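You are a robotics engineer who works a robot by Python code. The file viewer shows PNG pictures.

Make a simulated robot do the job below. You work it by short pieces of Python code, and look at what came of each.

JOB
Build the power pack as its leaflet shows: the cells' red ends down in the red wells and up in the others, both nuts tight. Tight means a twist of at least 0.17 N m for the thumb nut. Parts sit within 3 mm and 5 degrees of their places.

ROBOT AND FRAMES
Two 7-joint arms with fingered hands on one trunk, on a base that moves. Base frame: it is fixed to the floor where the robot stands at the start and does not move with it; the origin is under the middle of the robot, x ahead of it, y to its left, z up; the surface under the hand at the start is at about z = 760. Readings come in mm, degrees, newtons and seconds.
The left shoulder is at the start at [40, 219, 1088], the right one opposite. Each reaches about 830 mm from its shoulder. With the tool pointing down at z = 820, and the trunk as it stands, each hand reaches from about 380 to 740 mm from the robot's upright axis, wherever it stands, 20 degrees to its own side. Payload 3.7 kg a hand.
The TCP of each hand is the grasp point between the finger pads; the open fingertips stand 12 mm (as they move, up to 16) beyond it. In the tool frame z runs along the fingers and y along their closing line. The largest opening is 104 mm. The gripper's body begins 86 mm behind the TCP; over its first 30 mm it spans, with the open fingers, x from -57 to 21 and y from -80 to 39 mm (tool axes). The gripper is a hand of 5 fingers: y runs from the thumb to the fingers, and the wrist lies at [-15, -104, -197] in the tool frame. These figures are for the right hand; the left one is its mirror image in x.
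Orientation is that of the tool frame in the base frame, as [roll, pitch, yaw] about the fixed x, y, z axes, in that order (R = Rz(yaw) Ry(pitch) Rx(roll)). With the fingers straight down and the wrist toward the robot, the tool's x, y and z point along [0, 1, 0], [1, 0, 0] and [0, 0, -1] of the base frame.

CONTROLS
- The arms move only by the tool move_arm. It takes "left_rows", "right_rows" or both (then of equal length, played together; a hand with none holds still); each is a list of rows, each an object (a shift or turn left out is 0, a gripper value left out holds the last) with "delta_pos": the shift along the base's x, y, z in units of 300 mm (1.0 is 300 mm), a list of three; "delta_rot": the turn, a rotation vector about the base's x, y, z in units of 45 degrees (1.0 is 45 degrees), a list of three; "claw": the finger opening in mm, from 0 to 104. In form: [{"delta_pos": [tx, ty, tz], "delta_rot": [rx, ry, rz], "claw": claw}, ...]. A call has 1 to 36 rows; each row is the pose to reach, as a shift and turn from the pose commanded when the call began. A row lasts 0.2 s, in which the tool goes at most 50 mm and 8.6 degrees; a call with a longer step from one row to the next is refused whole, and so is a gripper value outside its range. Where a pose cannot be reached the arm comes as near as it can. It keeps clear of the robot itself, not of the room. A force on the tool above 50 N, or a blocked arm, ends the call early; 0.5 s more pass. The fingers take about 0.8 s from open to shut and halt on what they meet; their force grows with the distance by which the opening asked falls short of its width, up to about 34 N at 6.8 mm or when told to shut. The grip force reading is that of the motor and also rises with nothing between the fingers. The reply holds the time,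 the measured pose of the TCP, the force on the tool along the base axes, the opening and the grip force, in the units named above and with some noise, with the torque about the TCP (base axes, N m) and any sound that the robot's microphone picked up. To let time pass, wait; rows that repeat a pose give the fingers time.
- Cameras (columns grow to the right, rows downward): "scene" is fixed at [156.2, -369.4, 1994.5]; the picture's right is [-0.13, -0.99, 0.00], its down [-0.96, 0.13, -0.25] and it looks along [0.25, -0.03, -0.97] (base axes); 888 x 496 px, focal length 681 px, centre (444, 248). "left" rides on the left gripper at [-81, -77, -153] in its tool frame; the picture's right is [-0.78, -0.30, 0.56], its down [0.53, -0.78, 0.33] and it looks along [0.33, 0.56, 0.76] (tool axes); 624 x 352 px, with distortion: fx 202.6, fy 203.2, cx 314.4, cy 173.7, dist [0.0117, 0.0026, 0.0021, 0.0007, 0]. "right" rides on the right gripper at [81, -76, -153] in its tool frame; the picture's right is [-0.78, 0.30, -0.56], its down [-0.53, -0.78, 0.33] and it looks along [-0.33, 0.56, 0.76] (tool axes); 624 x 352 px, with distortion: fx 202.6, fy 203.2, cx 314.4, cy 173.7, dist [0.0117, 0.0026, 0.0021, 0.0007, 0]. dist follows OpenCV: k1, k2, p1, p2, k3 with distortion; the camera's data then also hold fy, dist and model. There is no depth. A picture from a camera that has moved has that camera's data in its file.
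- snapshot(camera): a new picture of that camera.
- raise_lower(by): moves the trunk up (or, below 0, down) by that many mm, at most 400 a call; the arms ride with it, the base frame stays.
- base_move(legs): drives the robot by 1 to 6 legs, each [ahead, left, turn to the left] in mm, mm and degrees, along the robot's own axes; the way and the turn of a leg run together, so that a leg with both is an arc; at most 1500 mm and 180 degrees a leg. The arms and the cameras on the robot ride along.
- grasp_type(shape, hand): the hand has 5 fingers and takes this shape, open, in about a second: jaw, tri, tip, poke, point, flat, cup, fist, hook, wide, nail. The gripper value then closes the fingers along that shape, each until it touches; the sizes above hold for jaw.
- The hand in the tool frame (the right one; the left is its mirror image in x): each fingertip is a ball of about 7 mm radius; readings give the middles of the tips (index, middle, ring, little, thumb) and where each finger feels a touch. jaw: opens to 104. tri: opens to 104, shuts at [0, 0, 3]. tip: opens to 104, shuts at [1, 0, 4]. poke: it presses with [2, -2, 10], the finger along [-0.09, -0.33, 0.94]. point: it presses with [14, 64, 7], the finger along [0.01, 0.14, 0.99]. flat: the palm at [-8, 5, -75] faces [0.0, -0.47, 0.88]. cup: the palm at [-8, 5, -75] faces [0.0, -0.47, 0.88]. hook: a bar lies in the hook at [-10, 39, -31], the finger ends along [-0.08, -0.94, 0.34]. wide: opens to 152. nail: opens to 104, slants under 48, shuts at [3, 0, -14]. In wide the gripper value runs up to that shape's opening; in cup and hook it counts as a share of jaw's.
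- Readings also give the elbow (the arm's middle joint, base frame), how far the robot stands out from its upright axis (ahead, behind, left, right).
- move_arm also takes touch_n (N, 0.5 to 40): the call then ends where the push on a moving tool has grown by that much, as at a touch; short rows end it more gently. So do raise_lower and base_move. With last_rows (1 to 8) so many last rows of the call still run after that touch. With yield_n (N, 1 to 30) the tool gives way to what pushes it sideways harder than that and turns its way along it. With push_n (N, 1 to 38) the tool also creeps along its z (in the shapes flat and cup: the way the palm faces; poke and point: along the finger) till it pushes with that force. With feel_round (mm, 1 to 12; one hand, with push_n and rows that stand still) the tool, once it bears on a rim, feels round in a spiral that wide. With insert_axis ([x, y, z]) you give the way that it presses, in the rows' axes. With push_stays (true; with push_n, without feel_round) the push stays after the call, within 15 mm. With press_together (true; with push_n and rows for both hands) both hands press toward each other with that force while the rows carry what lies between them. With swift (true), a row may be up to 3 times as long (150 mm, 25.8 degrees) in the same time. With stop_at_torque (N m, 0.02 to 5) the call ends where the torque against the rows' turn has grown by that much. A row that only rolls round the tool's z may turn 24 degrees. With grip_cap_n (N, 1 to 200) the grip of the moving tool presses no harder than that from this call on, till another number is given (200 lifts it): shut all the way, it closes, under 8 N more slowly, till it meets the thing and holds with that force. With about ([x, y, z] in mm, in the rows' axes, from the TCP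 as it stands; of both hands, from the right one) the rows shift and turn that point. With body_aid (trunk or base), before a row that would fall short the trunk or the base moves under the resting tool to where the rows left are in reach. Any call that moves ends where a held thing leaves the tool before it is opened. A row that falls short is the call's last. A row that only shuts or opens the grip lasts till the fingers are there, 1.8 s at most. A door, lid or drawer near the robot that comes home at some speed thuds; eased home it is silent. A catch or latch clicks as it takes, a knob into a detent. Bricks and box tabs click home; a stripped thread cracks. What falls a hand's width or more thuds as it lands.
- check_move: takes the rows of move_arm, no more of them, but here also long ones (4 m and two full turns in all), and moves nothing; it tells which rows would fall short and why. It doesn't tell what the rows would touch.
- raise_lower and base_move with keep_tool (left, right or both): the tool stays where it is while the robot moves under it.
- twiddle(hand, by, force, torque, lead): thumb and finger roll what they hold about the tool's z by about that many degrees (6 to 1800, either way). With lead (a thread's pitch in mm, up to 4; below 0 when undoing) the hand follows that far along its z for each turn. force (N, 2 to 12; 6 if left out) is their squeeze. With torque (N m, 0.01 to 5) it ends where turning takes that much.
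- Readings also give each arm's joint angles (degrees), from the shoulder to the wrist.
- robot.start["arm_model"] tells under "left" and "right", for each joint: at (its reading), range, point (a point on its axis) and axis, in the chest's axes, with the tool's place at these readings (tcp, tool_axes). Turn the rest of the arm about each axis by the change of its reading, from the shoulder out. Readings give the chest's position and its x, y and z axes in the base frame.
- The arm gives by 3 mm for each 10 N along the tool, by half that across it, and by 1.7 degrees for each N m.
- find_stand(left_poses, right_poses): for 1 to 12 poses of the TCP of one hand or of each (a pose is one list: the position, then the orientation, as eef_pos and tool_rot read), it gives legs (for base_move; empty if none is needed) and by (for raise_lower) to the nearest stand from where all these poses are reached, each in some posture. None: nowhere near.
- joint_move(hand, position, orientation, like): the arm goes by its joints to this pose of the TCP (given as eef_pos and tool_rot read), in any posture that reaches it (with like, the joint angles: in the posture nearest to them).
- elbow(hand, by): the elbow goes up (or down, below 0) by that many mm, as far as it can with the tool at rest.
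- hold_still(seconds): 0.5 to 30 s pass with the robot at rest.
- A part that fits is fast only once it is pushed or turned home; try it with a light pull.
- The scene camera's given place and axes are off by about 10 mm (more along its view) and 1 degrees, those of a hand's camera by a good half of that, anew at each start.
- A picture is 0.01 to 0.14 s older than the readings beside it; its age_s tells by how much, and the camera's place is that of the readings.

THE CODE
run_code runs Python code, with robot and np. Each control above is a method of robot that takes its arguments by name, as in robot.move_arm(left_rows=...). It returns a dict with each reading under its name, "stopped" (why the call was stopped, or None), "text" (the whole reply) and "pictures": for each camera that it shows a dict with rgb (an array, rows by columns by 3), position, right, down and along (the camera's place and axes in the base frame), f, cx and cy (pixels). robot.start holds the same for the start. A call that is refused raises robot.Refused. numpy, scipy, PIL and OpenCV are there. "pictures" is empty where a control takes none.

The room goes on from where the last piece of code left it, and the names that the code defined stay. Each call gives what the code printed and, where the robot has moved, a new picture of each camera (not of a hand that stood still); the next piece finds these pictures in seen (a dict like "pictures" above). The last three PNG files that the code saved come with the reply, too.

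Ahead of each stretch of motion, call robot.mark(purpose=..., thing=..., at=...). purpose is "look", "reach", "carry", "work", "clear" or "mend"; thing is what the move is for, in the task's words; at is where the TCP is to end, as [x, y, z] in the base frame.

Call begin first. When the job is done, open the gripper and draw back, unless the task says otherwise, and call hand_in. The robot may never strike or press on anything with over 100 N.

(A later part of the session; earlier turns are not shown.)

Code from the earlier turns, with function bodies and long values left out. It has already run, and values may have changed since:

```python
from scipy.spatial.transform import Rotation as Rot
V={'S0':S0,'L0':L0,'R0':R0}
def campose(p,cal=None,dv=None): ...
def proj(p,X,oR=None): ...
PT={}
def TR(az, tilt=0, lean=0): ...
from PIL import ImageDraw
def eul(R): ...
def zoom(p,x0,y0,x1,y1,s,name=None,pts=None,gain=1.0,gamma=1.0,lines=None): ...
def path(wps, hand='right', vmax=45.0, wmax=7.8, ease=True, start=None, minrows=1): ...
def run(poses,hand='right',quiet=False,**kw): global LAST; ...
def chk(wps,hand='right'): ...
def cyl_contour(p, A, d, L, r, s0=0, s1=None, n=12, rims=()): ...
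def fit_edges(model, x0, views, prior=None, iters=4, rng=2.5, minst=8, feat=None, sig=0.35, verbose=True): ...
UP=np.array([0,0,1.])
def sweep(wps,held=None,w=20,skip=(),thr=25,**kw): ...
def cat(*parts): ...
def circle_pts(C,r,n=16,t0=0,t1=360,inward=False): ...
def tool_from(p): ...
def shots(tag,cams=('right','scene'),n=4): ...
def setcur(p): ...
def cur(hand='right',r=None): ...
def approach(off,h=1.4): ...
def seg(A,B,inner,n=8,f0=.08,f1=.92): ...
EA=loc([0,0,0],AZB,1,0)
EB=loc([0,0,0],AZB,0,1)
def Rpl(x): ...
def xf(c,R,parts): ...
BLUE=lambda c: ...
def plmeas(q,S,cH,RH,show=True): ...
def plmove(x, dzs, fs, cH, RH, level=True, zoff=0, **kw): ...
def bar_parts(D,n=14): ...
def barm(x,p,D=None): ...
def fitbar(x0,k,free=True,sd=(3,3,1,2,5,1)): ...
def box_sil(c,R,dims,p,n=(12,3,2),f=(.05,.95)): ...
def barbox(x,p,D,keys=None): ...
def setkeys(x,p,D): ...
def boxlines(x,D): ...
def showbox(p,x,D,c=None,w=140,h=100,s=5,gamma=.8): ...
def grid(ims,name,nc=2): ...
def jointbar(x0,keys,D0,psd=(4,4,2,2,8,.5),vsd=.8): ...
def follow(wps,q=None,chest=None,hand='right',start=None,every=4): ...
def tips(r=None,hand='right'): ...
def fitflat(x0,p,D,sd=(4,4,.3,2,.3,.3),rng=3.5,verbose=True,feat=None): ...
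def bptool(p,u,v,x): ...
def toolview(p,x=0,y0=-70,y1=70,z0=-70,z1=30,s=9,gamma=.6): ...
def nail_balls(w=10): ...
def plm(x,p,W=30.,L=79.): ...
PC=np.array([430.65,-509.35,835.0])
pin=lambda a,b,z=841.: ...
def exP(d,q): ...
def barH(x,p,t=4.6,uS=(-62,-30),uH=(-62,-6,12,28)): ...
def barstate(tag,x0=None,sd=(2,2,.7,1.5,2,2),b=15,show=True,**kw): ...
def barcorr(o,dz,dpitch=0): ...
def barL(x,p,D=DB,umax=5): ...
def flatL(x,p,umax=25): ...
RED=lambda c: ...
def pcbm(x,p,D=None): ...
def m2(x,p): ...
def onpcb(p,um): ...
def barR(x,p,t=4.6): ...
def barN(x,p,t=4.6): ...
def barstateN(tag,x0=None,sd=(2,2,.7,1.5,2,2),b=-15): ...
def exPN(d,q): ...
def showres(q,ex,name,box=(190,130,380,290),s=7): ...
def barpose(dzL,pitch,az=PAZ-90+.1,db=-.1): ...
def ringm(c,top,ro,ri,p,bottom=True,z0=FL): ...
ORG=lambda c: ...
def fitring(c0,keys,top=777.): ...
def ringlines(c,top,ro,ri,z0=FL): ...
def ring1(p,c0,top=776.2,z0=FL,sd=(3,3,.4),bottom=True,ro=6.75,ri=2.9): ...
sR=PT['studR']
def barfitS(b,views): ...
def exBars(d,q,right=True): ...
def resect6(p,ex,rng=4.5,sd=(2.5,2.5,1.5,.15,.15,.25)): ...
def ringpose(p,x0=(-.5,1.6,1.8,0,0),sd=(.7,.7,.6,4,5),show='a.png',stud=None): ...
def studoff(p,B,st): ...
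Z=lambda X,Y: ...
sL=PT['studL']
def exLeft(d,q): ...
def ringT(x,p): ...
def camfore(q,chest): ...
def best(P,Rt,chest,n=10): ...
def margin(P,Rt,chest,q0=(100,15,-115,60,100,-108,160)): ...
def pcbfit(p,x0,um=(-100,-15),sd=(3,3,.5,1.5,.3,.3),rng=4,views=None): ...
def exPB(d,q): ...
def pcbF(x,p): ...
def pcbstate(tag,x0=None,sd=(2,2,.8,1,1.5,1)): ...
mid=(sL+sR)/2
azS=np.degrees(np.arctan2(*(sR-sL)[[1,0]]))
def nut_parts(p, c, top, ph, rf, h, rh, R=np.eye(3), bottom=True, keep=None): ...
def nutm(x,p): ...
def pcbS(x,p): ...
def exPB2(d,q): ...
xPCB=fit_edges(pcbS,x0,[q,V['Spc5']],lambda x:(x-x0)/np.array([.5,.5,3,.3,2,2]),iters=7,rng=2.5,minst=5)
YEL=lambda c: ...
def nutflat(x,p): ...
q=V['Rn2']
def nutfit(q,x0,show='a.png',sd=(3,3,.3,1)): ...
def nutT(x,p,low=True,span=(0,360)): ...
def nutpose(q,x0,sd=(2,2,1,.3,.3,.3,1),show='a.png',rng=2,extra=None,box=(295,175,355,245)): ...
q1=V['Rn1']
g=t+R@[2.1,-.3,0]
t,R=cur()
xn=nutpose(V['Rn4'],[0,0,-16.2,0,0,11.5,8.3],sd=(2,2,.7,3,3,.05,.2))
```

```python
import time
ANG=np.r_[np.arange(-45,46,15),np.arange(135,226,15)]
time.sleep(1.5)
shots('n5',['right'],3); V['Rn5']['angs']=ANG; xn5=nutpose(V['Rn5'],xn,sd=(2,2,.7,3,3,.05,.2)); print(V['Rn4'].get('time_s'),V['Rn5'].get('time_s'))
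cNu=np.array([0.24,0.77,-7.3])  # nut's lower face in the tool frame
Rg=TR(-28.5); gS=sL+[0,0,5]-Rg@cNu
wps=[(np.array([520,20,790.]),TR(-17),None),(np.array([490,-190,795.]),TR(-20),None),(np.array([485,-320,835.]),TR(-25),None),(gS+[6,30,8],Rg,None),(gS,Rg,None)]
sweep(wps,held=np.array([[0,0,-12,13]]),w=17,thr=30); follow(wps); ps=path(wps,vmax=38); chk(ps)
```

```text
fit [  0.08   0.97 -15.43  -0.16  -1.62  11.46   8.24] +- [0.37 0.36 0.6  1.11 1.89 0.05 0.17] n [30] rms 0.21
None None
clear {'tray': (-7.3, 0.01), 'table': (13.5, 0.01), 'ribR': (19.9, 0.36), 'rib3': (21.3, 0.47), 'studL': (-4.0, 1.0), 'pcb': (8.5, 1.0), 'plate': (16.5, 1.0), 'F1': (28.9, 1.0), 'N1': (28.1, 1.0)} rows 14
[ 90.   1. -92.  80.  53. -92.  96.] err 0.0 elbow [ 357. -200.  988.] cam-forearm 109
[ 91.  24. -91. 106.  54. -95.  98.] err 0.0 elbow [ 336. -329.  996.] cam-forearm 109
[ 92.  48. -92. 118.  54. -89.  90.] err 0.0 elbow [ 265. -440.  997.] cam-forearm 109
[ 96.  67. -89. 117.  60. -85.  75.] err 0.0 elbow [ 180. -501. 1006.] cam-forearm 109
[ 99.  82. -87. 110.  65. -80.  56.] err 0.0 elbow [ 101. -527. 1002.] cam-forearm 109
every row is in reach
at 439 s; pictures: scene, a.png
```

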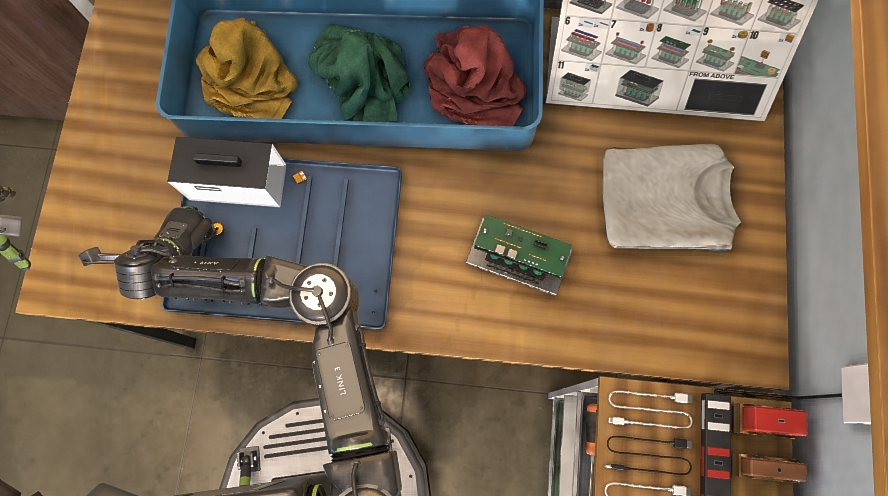

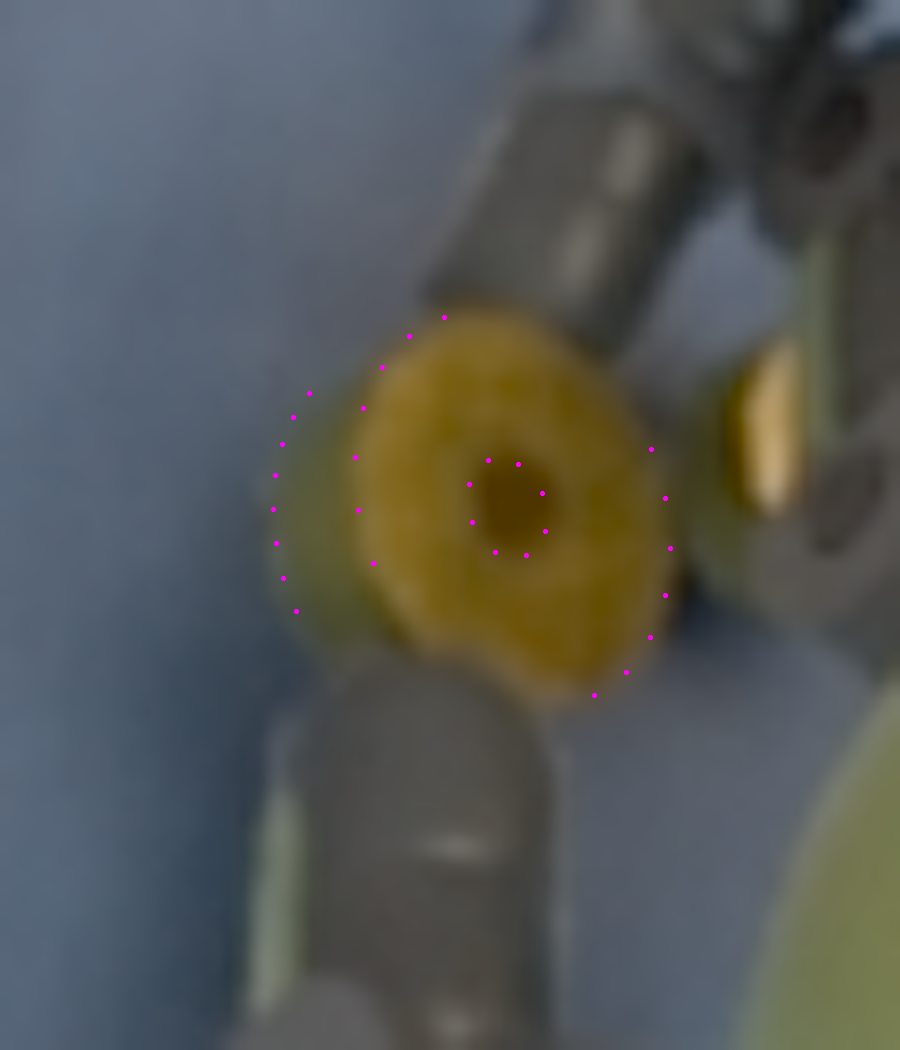

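```python
gS=sL+[0,0,6.5]-Rg@cNu
wps=[(np.array([520,20,790.]),TR(-17),None),(np.array([490,-190,797.]),TR(-20),None),(np.array([485,-320,838.]),TR(-25),None),(gS+[6,30,7],Rg,None),(gS,Rg,None)]
r=run(path(wps,vmax=38))
shots('n6',['right','scene'],4); q=V['Rn6']; q['angs']=ANG
zoom(q,230,140,420,300,6,'b.png',gamma=.6)
xn=nutpose(q,xn,sd=(2,2,.7,3,3,.05,.2))
```

```text
t 442.8 stopped: None | pos [464.2, -447.4, 863.3] rot [-179.9, 0.0, 61.3] F [0.5, 0.0, -0.3] T [0.01, -0.03, -0.01] w 16.6 gf 5.1
  q [94.3, 82.1, -82.2, 110.2, 63.9, -80.5, 56.8] tips [2.8, 15.3, -13.1] [3.3, -17.2, -14.3] chest [0.5, -0.3, 995.7]
  >> right_touch: [[2.8, 10.1, -14.1], -, -, -, [2.7, -11.4, -15.3]]
  >> right joints allow a turn about the tool's z of: [140.0, -140.0]
fit [  0.88   1.65 -15.85  -2.08  -2.2   11.49   8.24] +- [0.36 0.36 0.6  1.55 2.34 0.05 0.18] n [26] rms 0.3
at 443 s; pictures: scene, right, b.png, a.png
```

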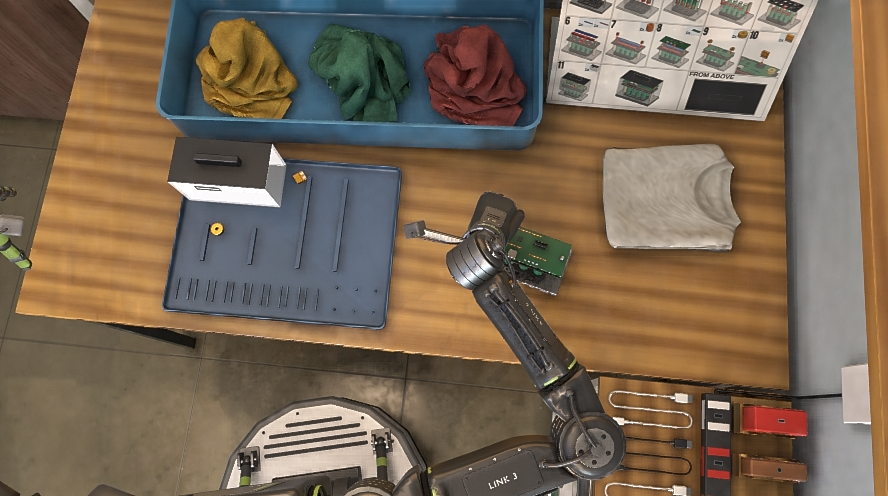

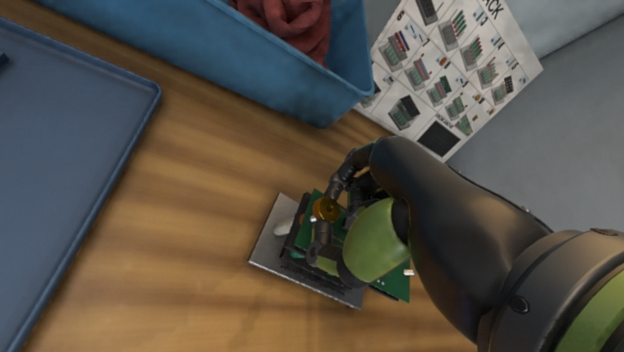

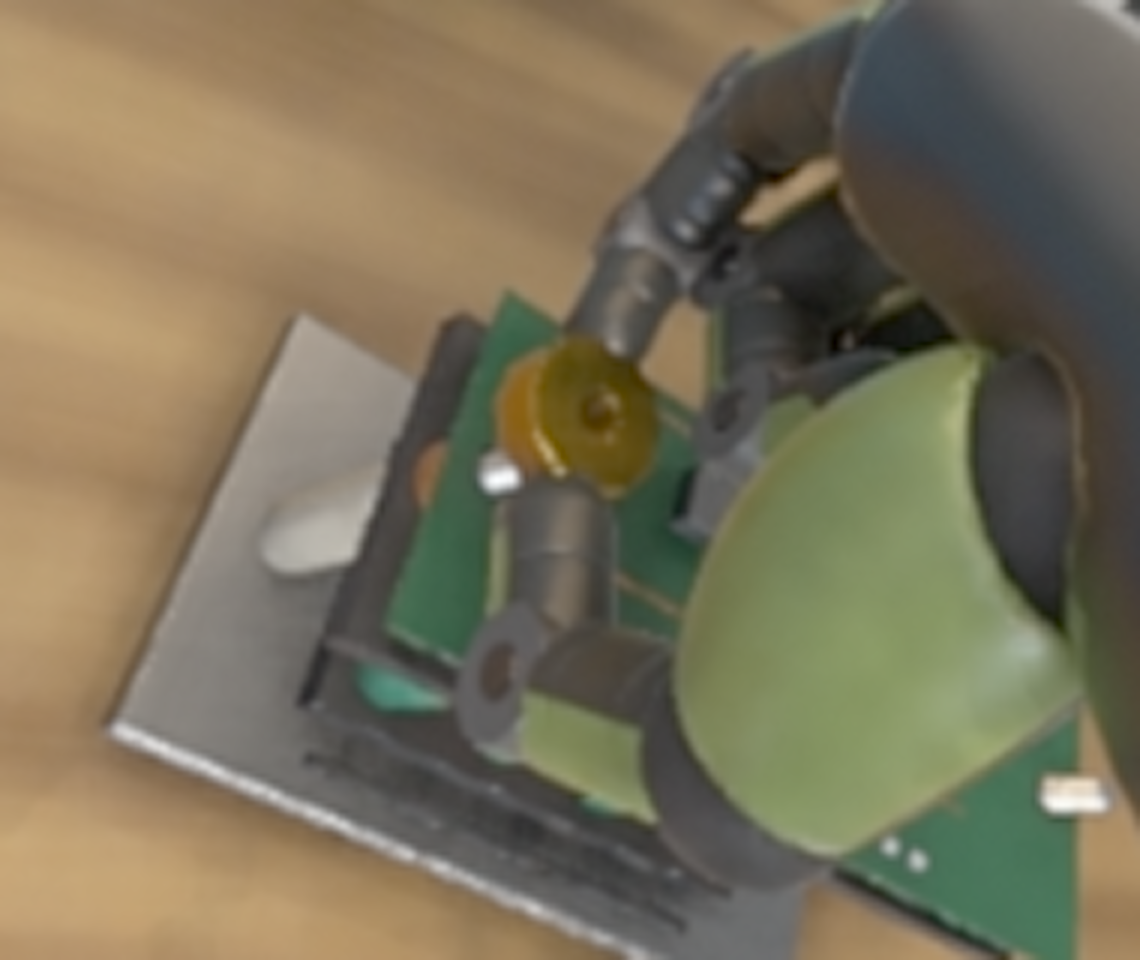

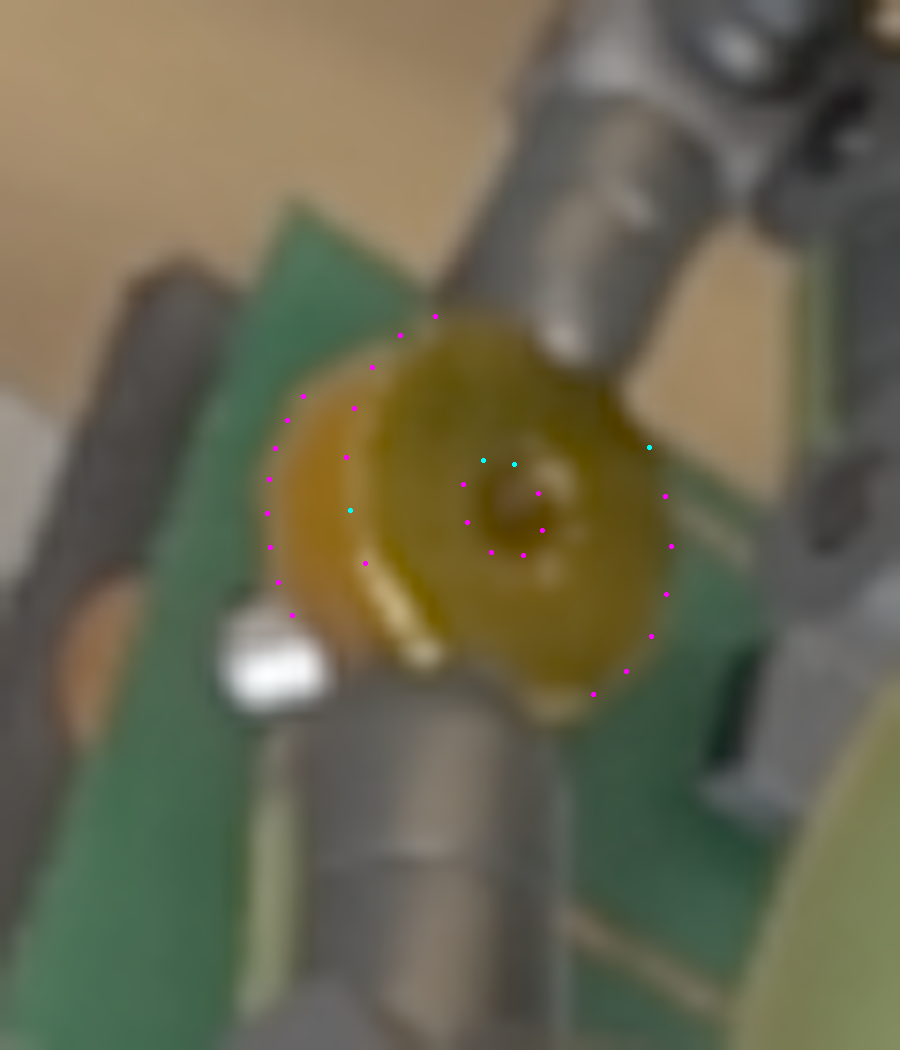

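```python
ZP=849.0
def exNL(d,q):
    A=lambda a,b,z=835.:pin(a,b,z)+d
    return [seg(A(-79,-24,827),A(-79,26,827),5*EA,10,.03,.97),
            seg(PT['bsNL']+d,PT['bsFL']+d,5*EA,14,.05,.95),seg(PT['bsFL']+d,PT['bsFR']+d,-5*EB,5,.01,.14),seg(PT['bsNR']+d,PT['bsFR']+d,-5*EA,3,.03,.15),seg(PT['bsNLb']+d,PT['bsNRb']+d,5*EB,14,.03,.95),
            cyl_contour(q,np.r_[sR[:2],ZP]+d,UP,13,2.9,4,11,3),circle_pts(PT['studR']+d,2.3,4,-160,-60),cyl_contour(q,np.r_[sL[:2],ZP]+d,UP,13,2.9,0,3,2)]
q=V['Rn6']; resect6(q,exNL); showres(q,exNL,'a.png',(240,170,425,320),6); print(q['rt'][0]-cur()[0])
cNu=np.array([0.15,0.9,-6.9]); off=studoff(q,cNu,sL)
def nutlines(q,c=cNu,h=8.7):
    t,R=q['rt']; a=np.linspace(0,2*np.pi,25); C=lambda c,r:t+(c+r*np.c_[np.cos(a),np.sin(a),0*a])@R.T
    return [C(c,11.5),C(c,3),C(c-[0,0,h],11.5),C(c-[0,0,h],3)]
zoom(q,295,175,355,245,15,'b.png',gamma=.6,lines=nutlines(q)+ringlines(sL,862.8,3,2.3,ZP))
```

```text
fit [-1.26 -0.93 -2.57  0.22 -0.09 -0.12] +- [0.11 0.21 0.38 0.12 0.09 0.08] n [60] rms 0.34
[1.53 0.68 1.34]
ring bottom - stud top (a,b,z) -1.62 2.67 7.34
at 443 s; pictures: a.png, b.png
```

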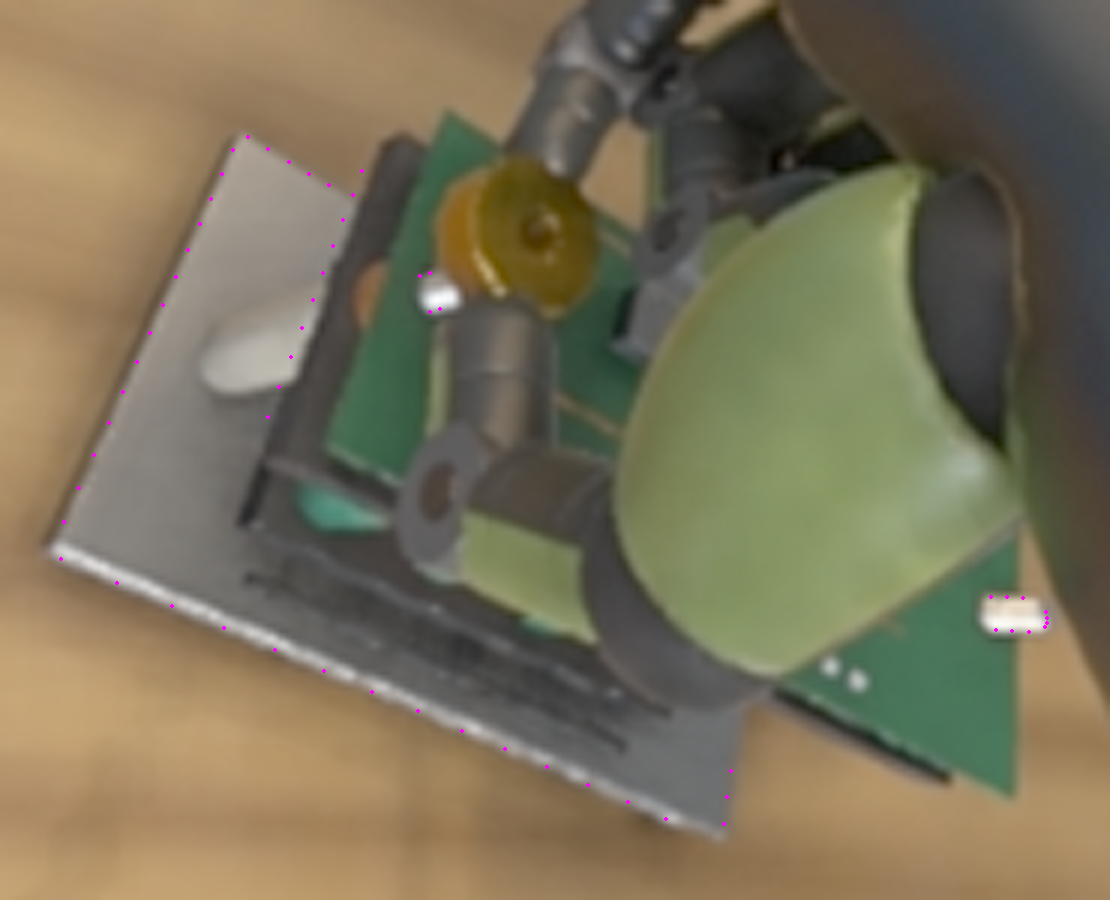

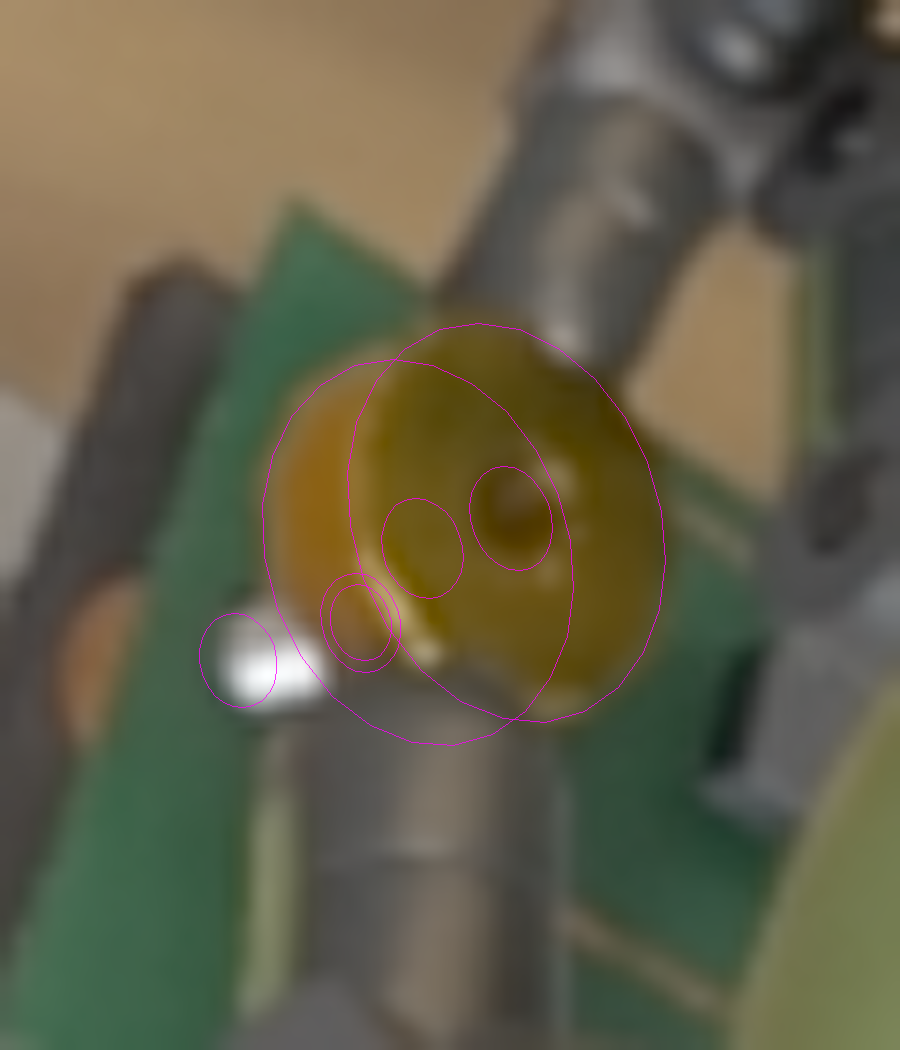

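```python
def exNL2(d,q): return exNL(d,q)[1:]
resect6(q,exNL2); off2=studoff(q,cNu,sL)
off=(off+off2)/2; setcur(q)
r=approach(off,h=2.0)
shots('n7',['right','scene'],4); q=V['Rn7']
resect6(q,exNL); off=studoff(q,cNu,sL); resect6(q,exNL2); off2=studoff(q,cNu,sL); setcur(q)
showres(q,exNL2,'a.png',(240,170,430,325),6)
zoom(q,295,175,355,245,15,'b.png',gamma=.6,lines=nutlines(q)+ringlines(sL,862.8,3,2.3,ZP))
```

```text
fit [-1.17 -0.64 -2.82 -0.01 -0.06 -0.15] +- [0.11 0.21 0.35 0.14 0.09 0.08] n [50] rms 0.24
ring bottom - stud top (a,b,z) -1.24 2.73 7.86
t 443.9 stopped: None | pos [460.9, -447.8, 855.4] rot [-180.0, -0.1, 61.3] F [-0.2, 0.4, -0.3] T [-0.02, 0.0, -0.02] w 16.6 gf 5.4
  q [93.6, 82.9, -82.5, 111.2, 63.4, -79.7, 57.6] tips [2.8, 15.3, -13.1] [3.3, -17.2, -14.3] chest [0.5, -0.3, 995.7]
  >> right_touch: [[3.1, 9.8, -14.4], -, -, -, [2.1, -10.9, -14.9]]
  >> right joints allow a turn about the tool's z of: [140.0, -170.0]
fit [-1.36  0.04  0.48  0.24  0.01 -0.09] +- [0.12 0.23 0.46 0.11 0.1  0.09] n [54] rms 0.32
ring bottom - stud top (a,b,z) 0.29 -0.48 -0.77
fit [-1.24 -0.02 -1.07 -0.03  0.07 -0.2 ] +- [0.12 0.23 0.45 0.13 0.09 0.08] n [49] rms 0.29
ring bottom - stud top (a,b,z) 0.36 -0.73 1.09
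at 444 s; pictures: scene, right, a.png, b.png
```

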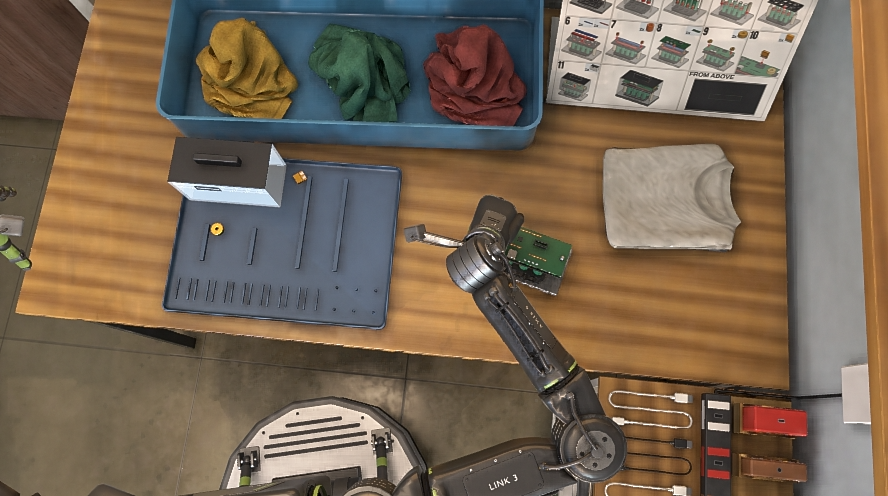

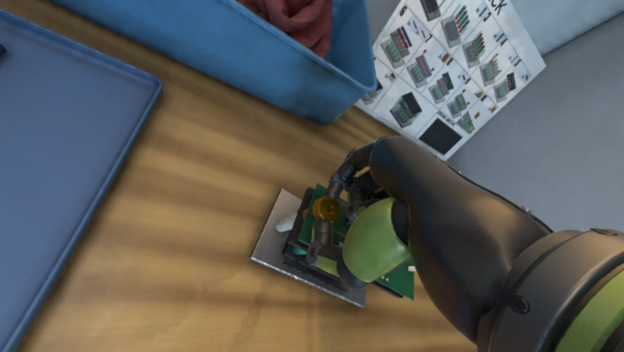

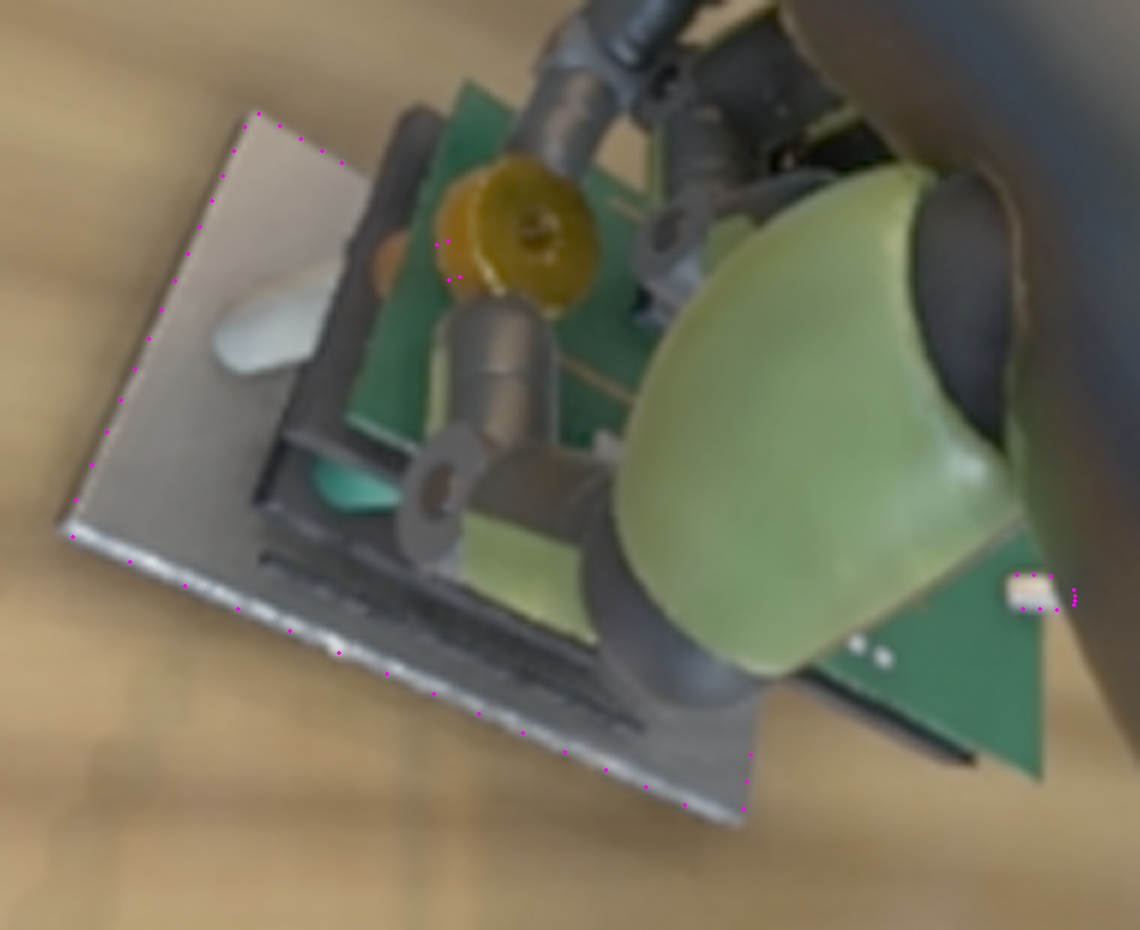

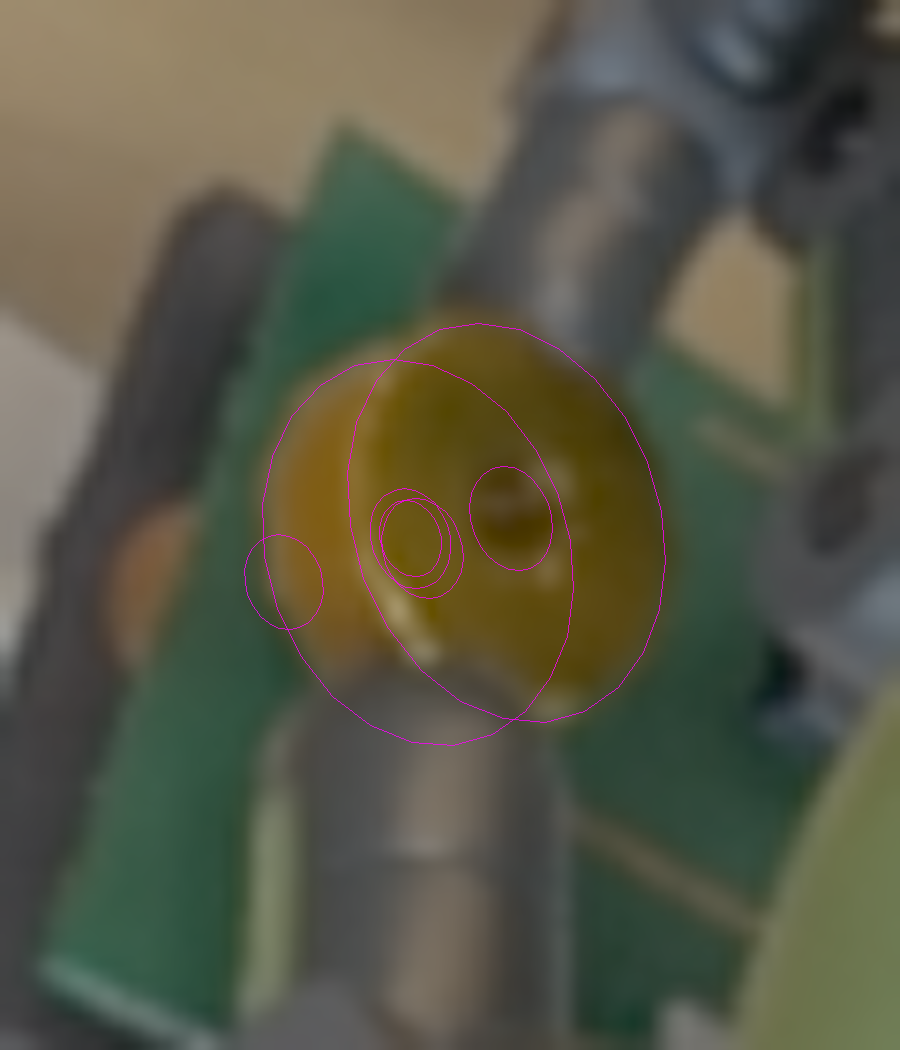

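```python
t,R=cur(); s=0.5*EB-0.1*EA
r=run([(t+s-[0,0,z],R,None) for z in (.3,1.2,2.2,3.2,4.5,6)],touch_n=1.5)
def exNL3(d,q):
    A=lambda a,b,z=835.:pin(a,b,z)+d
    return [seg(A(-78.3,-24,827),A(-78.3,26,827),5*EA,10,.03,.97),
            seg(PT['bsNL']+d,PT['bsFL']+d,5*EA,14,.05,.95),seg(PT['bsFL']+d,PT['bsFR']+d,-5*EB,5,.01,.14),seg(PT['bsNR']+d,PT['bsFR']+d,-5*EA,3,.03,.15),seg(PT['bsNLb']+d,PT['bsNRb']+d,5*EB,14,.03,.95),
            cyl_contour(q,np.r_[sR[:2],ZP]+d,UP,13,2.9,3,6,2)]
def nutlook(tag,ex=exNL3,st=sL):
    global xn
    shots(tag,['right','scene'],4); q=V['R'+tag]; resect6(q,ex); setcur(q); q['angs']=ANG
    off=studoff(q,cNu,st); print('tcp',q['rt'][0])
    zoom(q,295,175,355,245,15,'b.png',gamma=.6,lines=nutlines(q)+ringlines(st,862.8,3,2.3,ZP)); return q,off
q,off=nutlook('n8')
```

```text
t 445.1 stopped: stopped in row 4 (right hand): the force on the tool changed by as much as was asked; the commanded pose now lies on the row's line, as far along as the tool got | pos [462.5, -448.3, 854.8] rot [-180.0, 0.0, 61.3] F [1.1, 0.2, 1.1] T [0.0, 0.02, 0.04] w 16.9 gf 4.8
  q [93.4, 82.8, -82.6, 111.2, 63.3, -79.5, 57.6] tips [2.8, 15.3, -13.1] [3.3, -17.2, -14.3] chest [0.4, -0.1, 995.7]
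  >> right_touch: [[3.8, 10.1, -14.4], -, -, -, [3.2, -11.7, -15.4]]
  >> right joints allow a turn about the tool's z of: [140.0, -170.0]
  >> stopped in row 4 (right hand): the force on the tool changed by as much as was asked; the commanded pose now lies on the row's line, as far along as the tool got
fit [-0.57 -0.9   1.04  0.2  -0.28 -0.11] +- [0.2  0.26 0.54 0.12 0.13 0.1 ] n [50] rms 0.37
ring bottom - stud top (a,b,z) 0.13 -2.11 -2.71
tcp [ 461.24 -446.54  853.18]
at 445 s; pictures: scene, b.png
```

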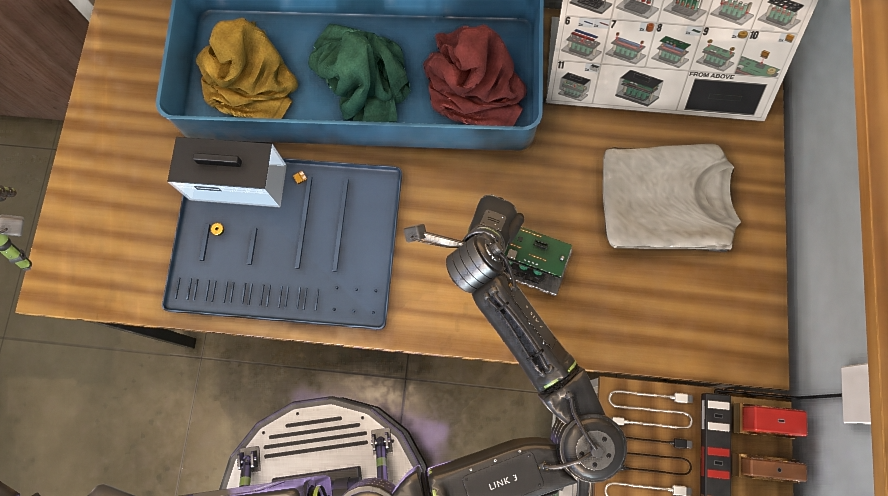

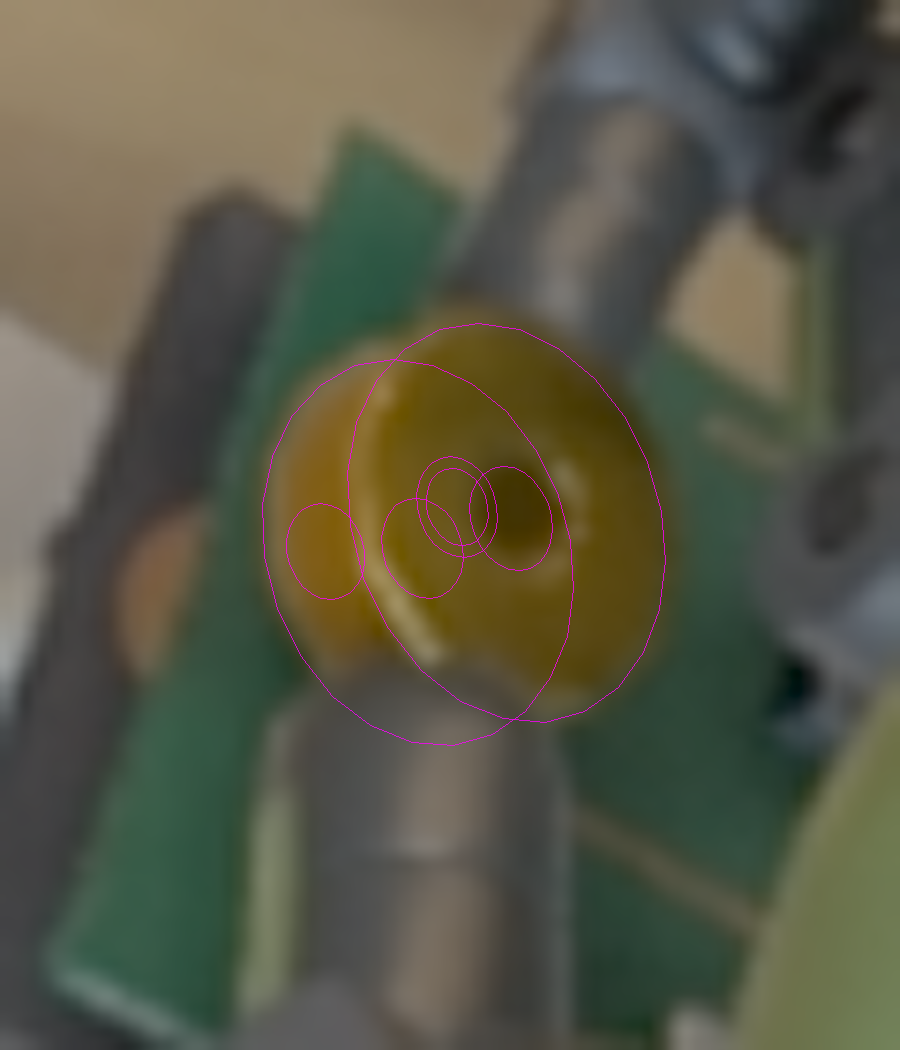

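```python
def pcbE(x,p):
    c=np.array(x[:3]);R=Rpl(x);L,W=79,30;A=lambda u,v,w=0:np.array([u,v,w],float); k=p.get('pk','L')
    if p['cam']=='scene':
        parts=[seg(A(-L,W),A(L,W),A(0,-4),20),seg(A(-L,-W),A(-L,W),A(4,0),10),seg(A(L,-W),A(L,W),A(-4,0),10),seg(A(-L,-W,-2),A(-45,-W,-2),A(0,4),6),seg(A(5,-W,-2),A(L,-W,-2),A(0,4),10)]
    elif k=='L':
        parts=[seg(A(-L,-W,-2),A(-L,W,-2),A(4,0),12),seg(A(-L,W),A(-70,W),A(0,-4),3),seg(A(-L,-W,-2),A(-68,-W,-2),A(0,4),3),seg(A(25,-W,-2),A(L,-W,-2),A(0,4),8),seg(A(L,-W),A(L,-6),A(-4,0),6)]
    else: return pcbS(x,p)
    return xf(c,R,parts)
GRN=lambda c:c[...,1]-c[...,0]
q6=V['Rn6']; resect6(q6,exNL2); V['Rpc5']['pk']='M'; resect6(V['Rpc5'],exPB2)
x0=np.r_[mid[:2],850,azS,0,0]
xPCB=fit_edges(pcbE,x0,[q6,V['Rpc5'],V['Sn1'],V['Sn4']],lambda x:(x-x0)/np.array([.5,.5,3,.3,2,2]),iters=7,rng=2.5,minst=3,feat=GRN)
def dots(q,X,name,box,s):
    im=zoom(q,*box,s,gamma=.6); d=ImageDraw.Draw(im)
    for u,v in proj(q,X): x=(u-box[0]+.5)*s-.5;y=(v-box[1]+.5)*s-.5; d.ellipse([x-1.5,y-1.5,x+1.5,y+1.5],fill=(255,0,255))
    im.save(name)
dots(q6,pcbE(xPCB,q6)[0],'a.png',(270,175,425,310),7)
dots(V['Sn1'],pcbE(xPCB,V['Sn1'])[0],'b.png',(460,205,580,300),9)
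print((xPCB[:3]-mid)@EA,(xPCB[:3]-mid)@EB)
```

```text
fit [-1.17 -0.64 -2.82 -0.01 -0.06 -0.15] +- [0.11 0.21 0.35 0.14 0.09 0.08] n [50] rms 0.24
fit [-0.23 -0.22 -1.43  0.05  0.18  0.02] +- [0.2  0.21 0.78 0.11 0.11 0.12] n [64] rms 0.23
Traceback (most recent call last):
  File "code284", line 12, in <module>
    xPCB=fit_edges(pcbE,x0,[q6,V['Rpc5'],V['Sn1'],V['Sn4']],lambda x:(x-x0)/np.array([.5,.5,3,.3,2,2]),iters=7,rng=2.5,minst=3,feat=GRN)
                                                  ~^^^^^^^
KeyError: 'Sn4'
at 445 s; pictures: none, as the robot has not moved
```

```python
xPCB=fit_edges(pcbE,x0,[q6,V['Rpc5'],V['Sn1']],lambda x:(x-x0)/np.array([.5,.5,3,.3,2,2]),iters=7,rng=2.5,minst=3,feat=GRN)
def dots(q,X,name,box,s):
    im=zoom(q,*box,s,gamma=.6); d=ImageDraw.Draw(im)
    for u,v in proj(q,X): x=(u-box[0]+.5)*s-.5;y=(v-box[1]+.5)*s-.5; d.ellipse([x-1.5,y-1.5,x+1.5,y+1.5],fill=(255,0,255))
    im.save(name)
dots(q6,pcbE(xPCB,q6)[0],'a.png',(270,175,425,310),7)
dots(V['Sn1'],pcbE(xPCB,V['Sn1'])[0],'b.png',(460,205,580,300),9)
print((xPCB[:3]-mid)@EA,(xPCB[:3]-mid)@EB)
```

```text
fit [ 430.39 -509.31  852.67 -118.37   -1.16    0.69] +- [0.08 0.12 0.19 0.08 0.29 0.12] n [32, 42, 56] rms 0.25
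0.24791126504126584 -0.3137454176001052
at 445 s; pictures: a.png, b.png
```

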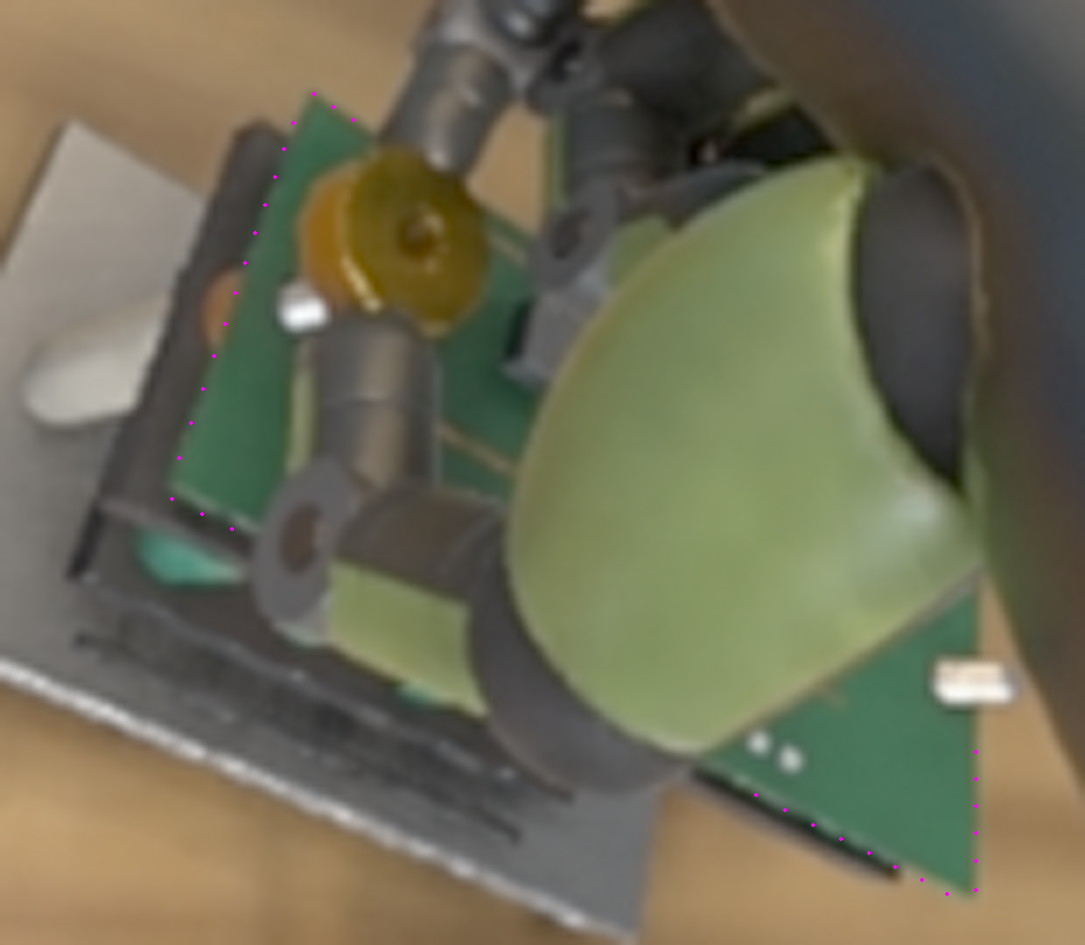

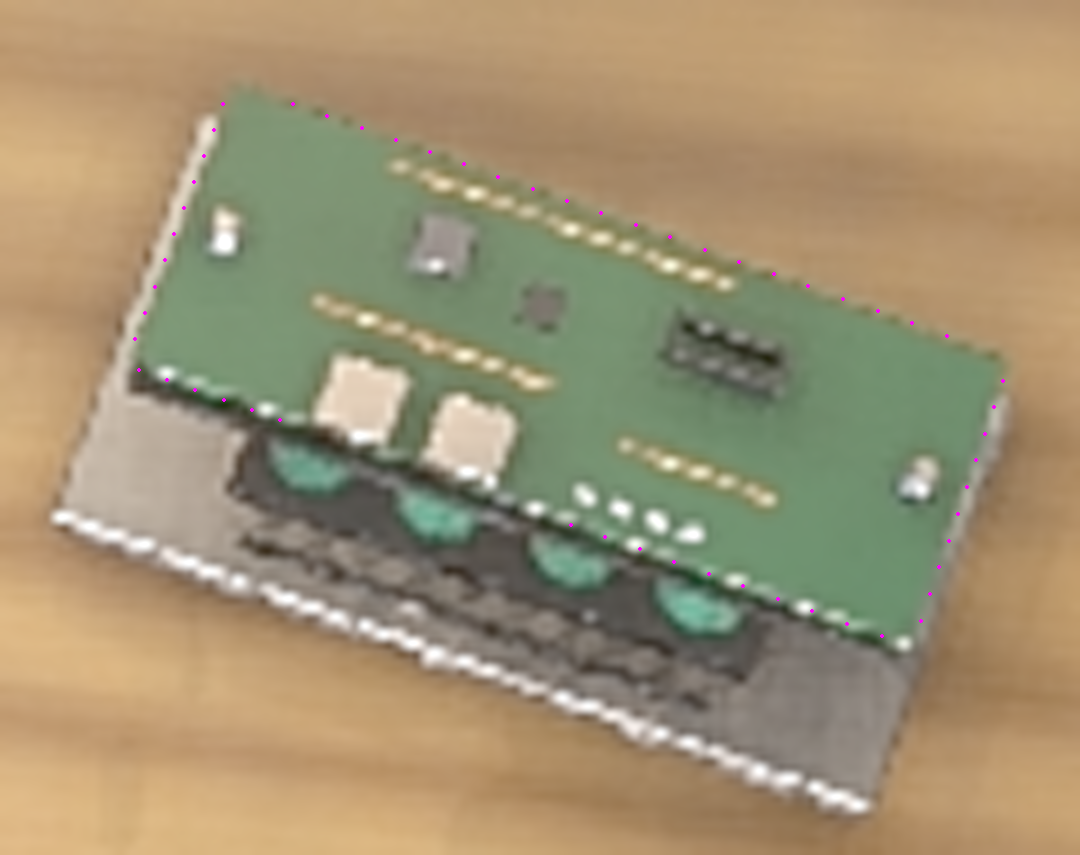

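```python
ZP=851.3
def resectP(p,parts_fn,rng=4.0,sd=(2.5,2.5,2,.1,.1,.2)):
    # board edges by colour, base edges by brightness
    p.pop('dv',None); C0=np.r_[PC[:2],850]; p2=dict(p); p2['f32']=np.repeat((128+2.5*GRN(p['f32']))[...,None],3,2); p2['isP']=True
    def m(x,q):
        X,I,T=pcbE(xPCB,q) if q.get('isP') else cat(*parts_fn(np.zeros(3),q)); Rm=Rot.from_rotvec(np.radians(x[3:])).as_matrix(); f=lambda A:(A-C0)@Rm.T+C0+x[:3]; return f(X),f(I),T@Rm.T
    x=fit_edges(m,np.zeros(6),[p,p2],lambda x:x/np.array(sd),iters=8,rng=rng,minst=5)
    Ri=Rot.from_rotvec(-np.radians(x[3:])).as_matrix(); g=lambda P:Ri@(P-C0-x[:3])+C0; o=campose(p)[0]; t,R=tool_from(p)
    p['dv']=np.r_[g(o)-o,-x[3:]]; p['rt']=(g(t),Ri@R); return x
def exB(d,q): return [seg(PT['bsNL']+d,PT['bsFL']+d,5*EA,14,.05,.95),seg(PT['bsFL']+d,PT['bsFR']+d,-5*EB,5,.01,.14),seg(PT['bsNR']+d,PT['bsFR']+d,-5*EA,3,.03,.15),seg(PT['bsNLb']+d,PT['bsNRb']+d,5*EB,14,.03,.95)]
for k in ('Rn6','Rn7','Rn8'):
    resectP(V[k],exB,rng=3); studoff(V[k],cNu,sL); print(V[k]['rt'][0],eul(V[k]['rt'][1]))
q=V['Rn8']; dots(q,np.vstack([pcbE(xPCB,q)[0],cat(*exB(np.zeros(3),q))[0]]),'a.png',(240,170,430,325),6)
```

```text
fit [-0.95 -0.72 -2.46  0.08  0.07 -0.18] +- [0.09 0.15 0.23 0.07 0.07 0.07] n [36, 32] rms 0.2
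ring bottom - stud top (a,b,z) -1.22 2.41 7.48
[ 465.9  -447.5   863.37] [-179.99294896446796, -0.03462249646188105, 61.61278716835166]
fit [-1.16 -0.34 -1.49  0.07  0.07 -0.18] +- [0.09 0.15 0.22 0.06 0.07 0.07] n [36, 32] rms 0.2
ring bottom - stud top (a,b,z) 0.09 -0.94 1.41
[ 462.33 -447.05  857.3 ] [-179.97488761355282, -0.04074414388101714, 61.493488483777284]
fit [-2.22 -0.32 -1.6   0.05  0.07 -0.24] +- [0.09 0.15 0.22 0.07 0.07 0.07] n [36, 32] rms 0.21
ring bottom - stud top (a,b,z) -0.09 -0.59 0.3
[ 462.73 -447.05  856.19] [179.98351562267453, -0.07755111329932786, 61.58029253042394]
at 445 s; pictures: a.png
```

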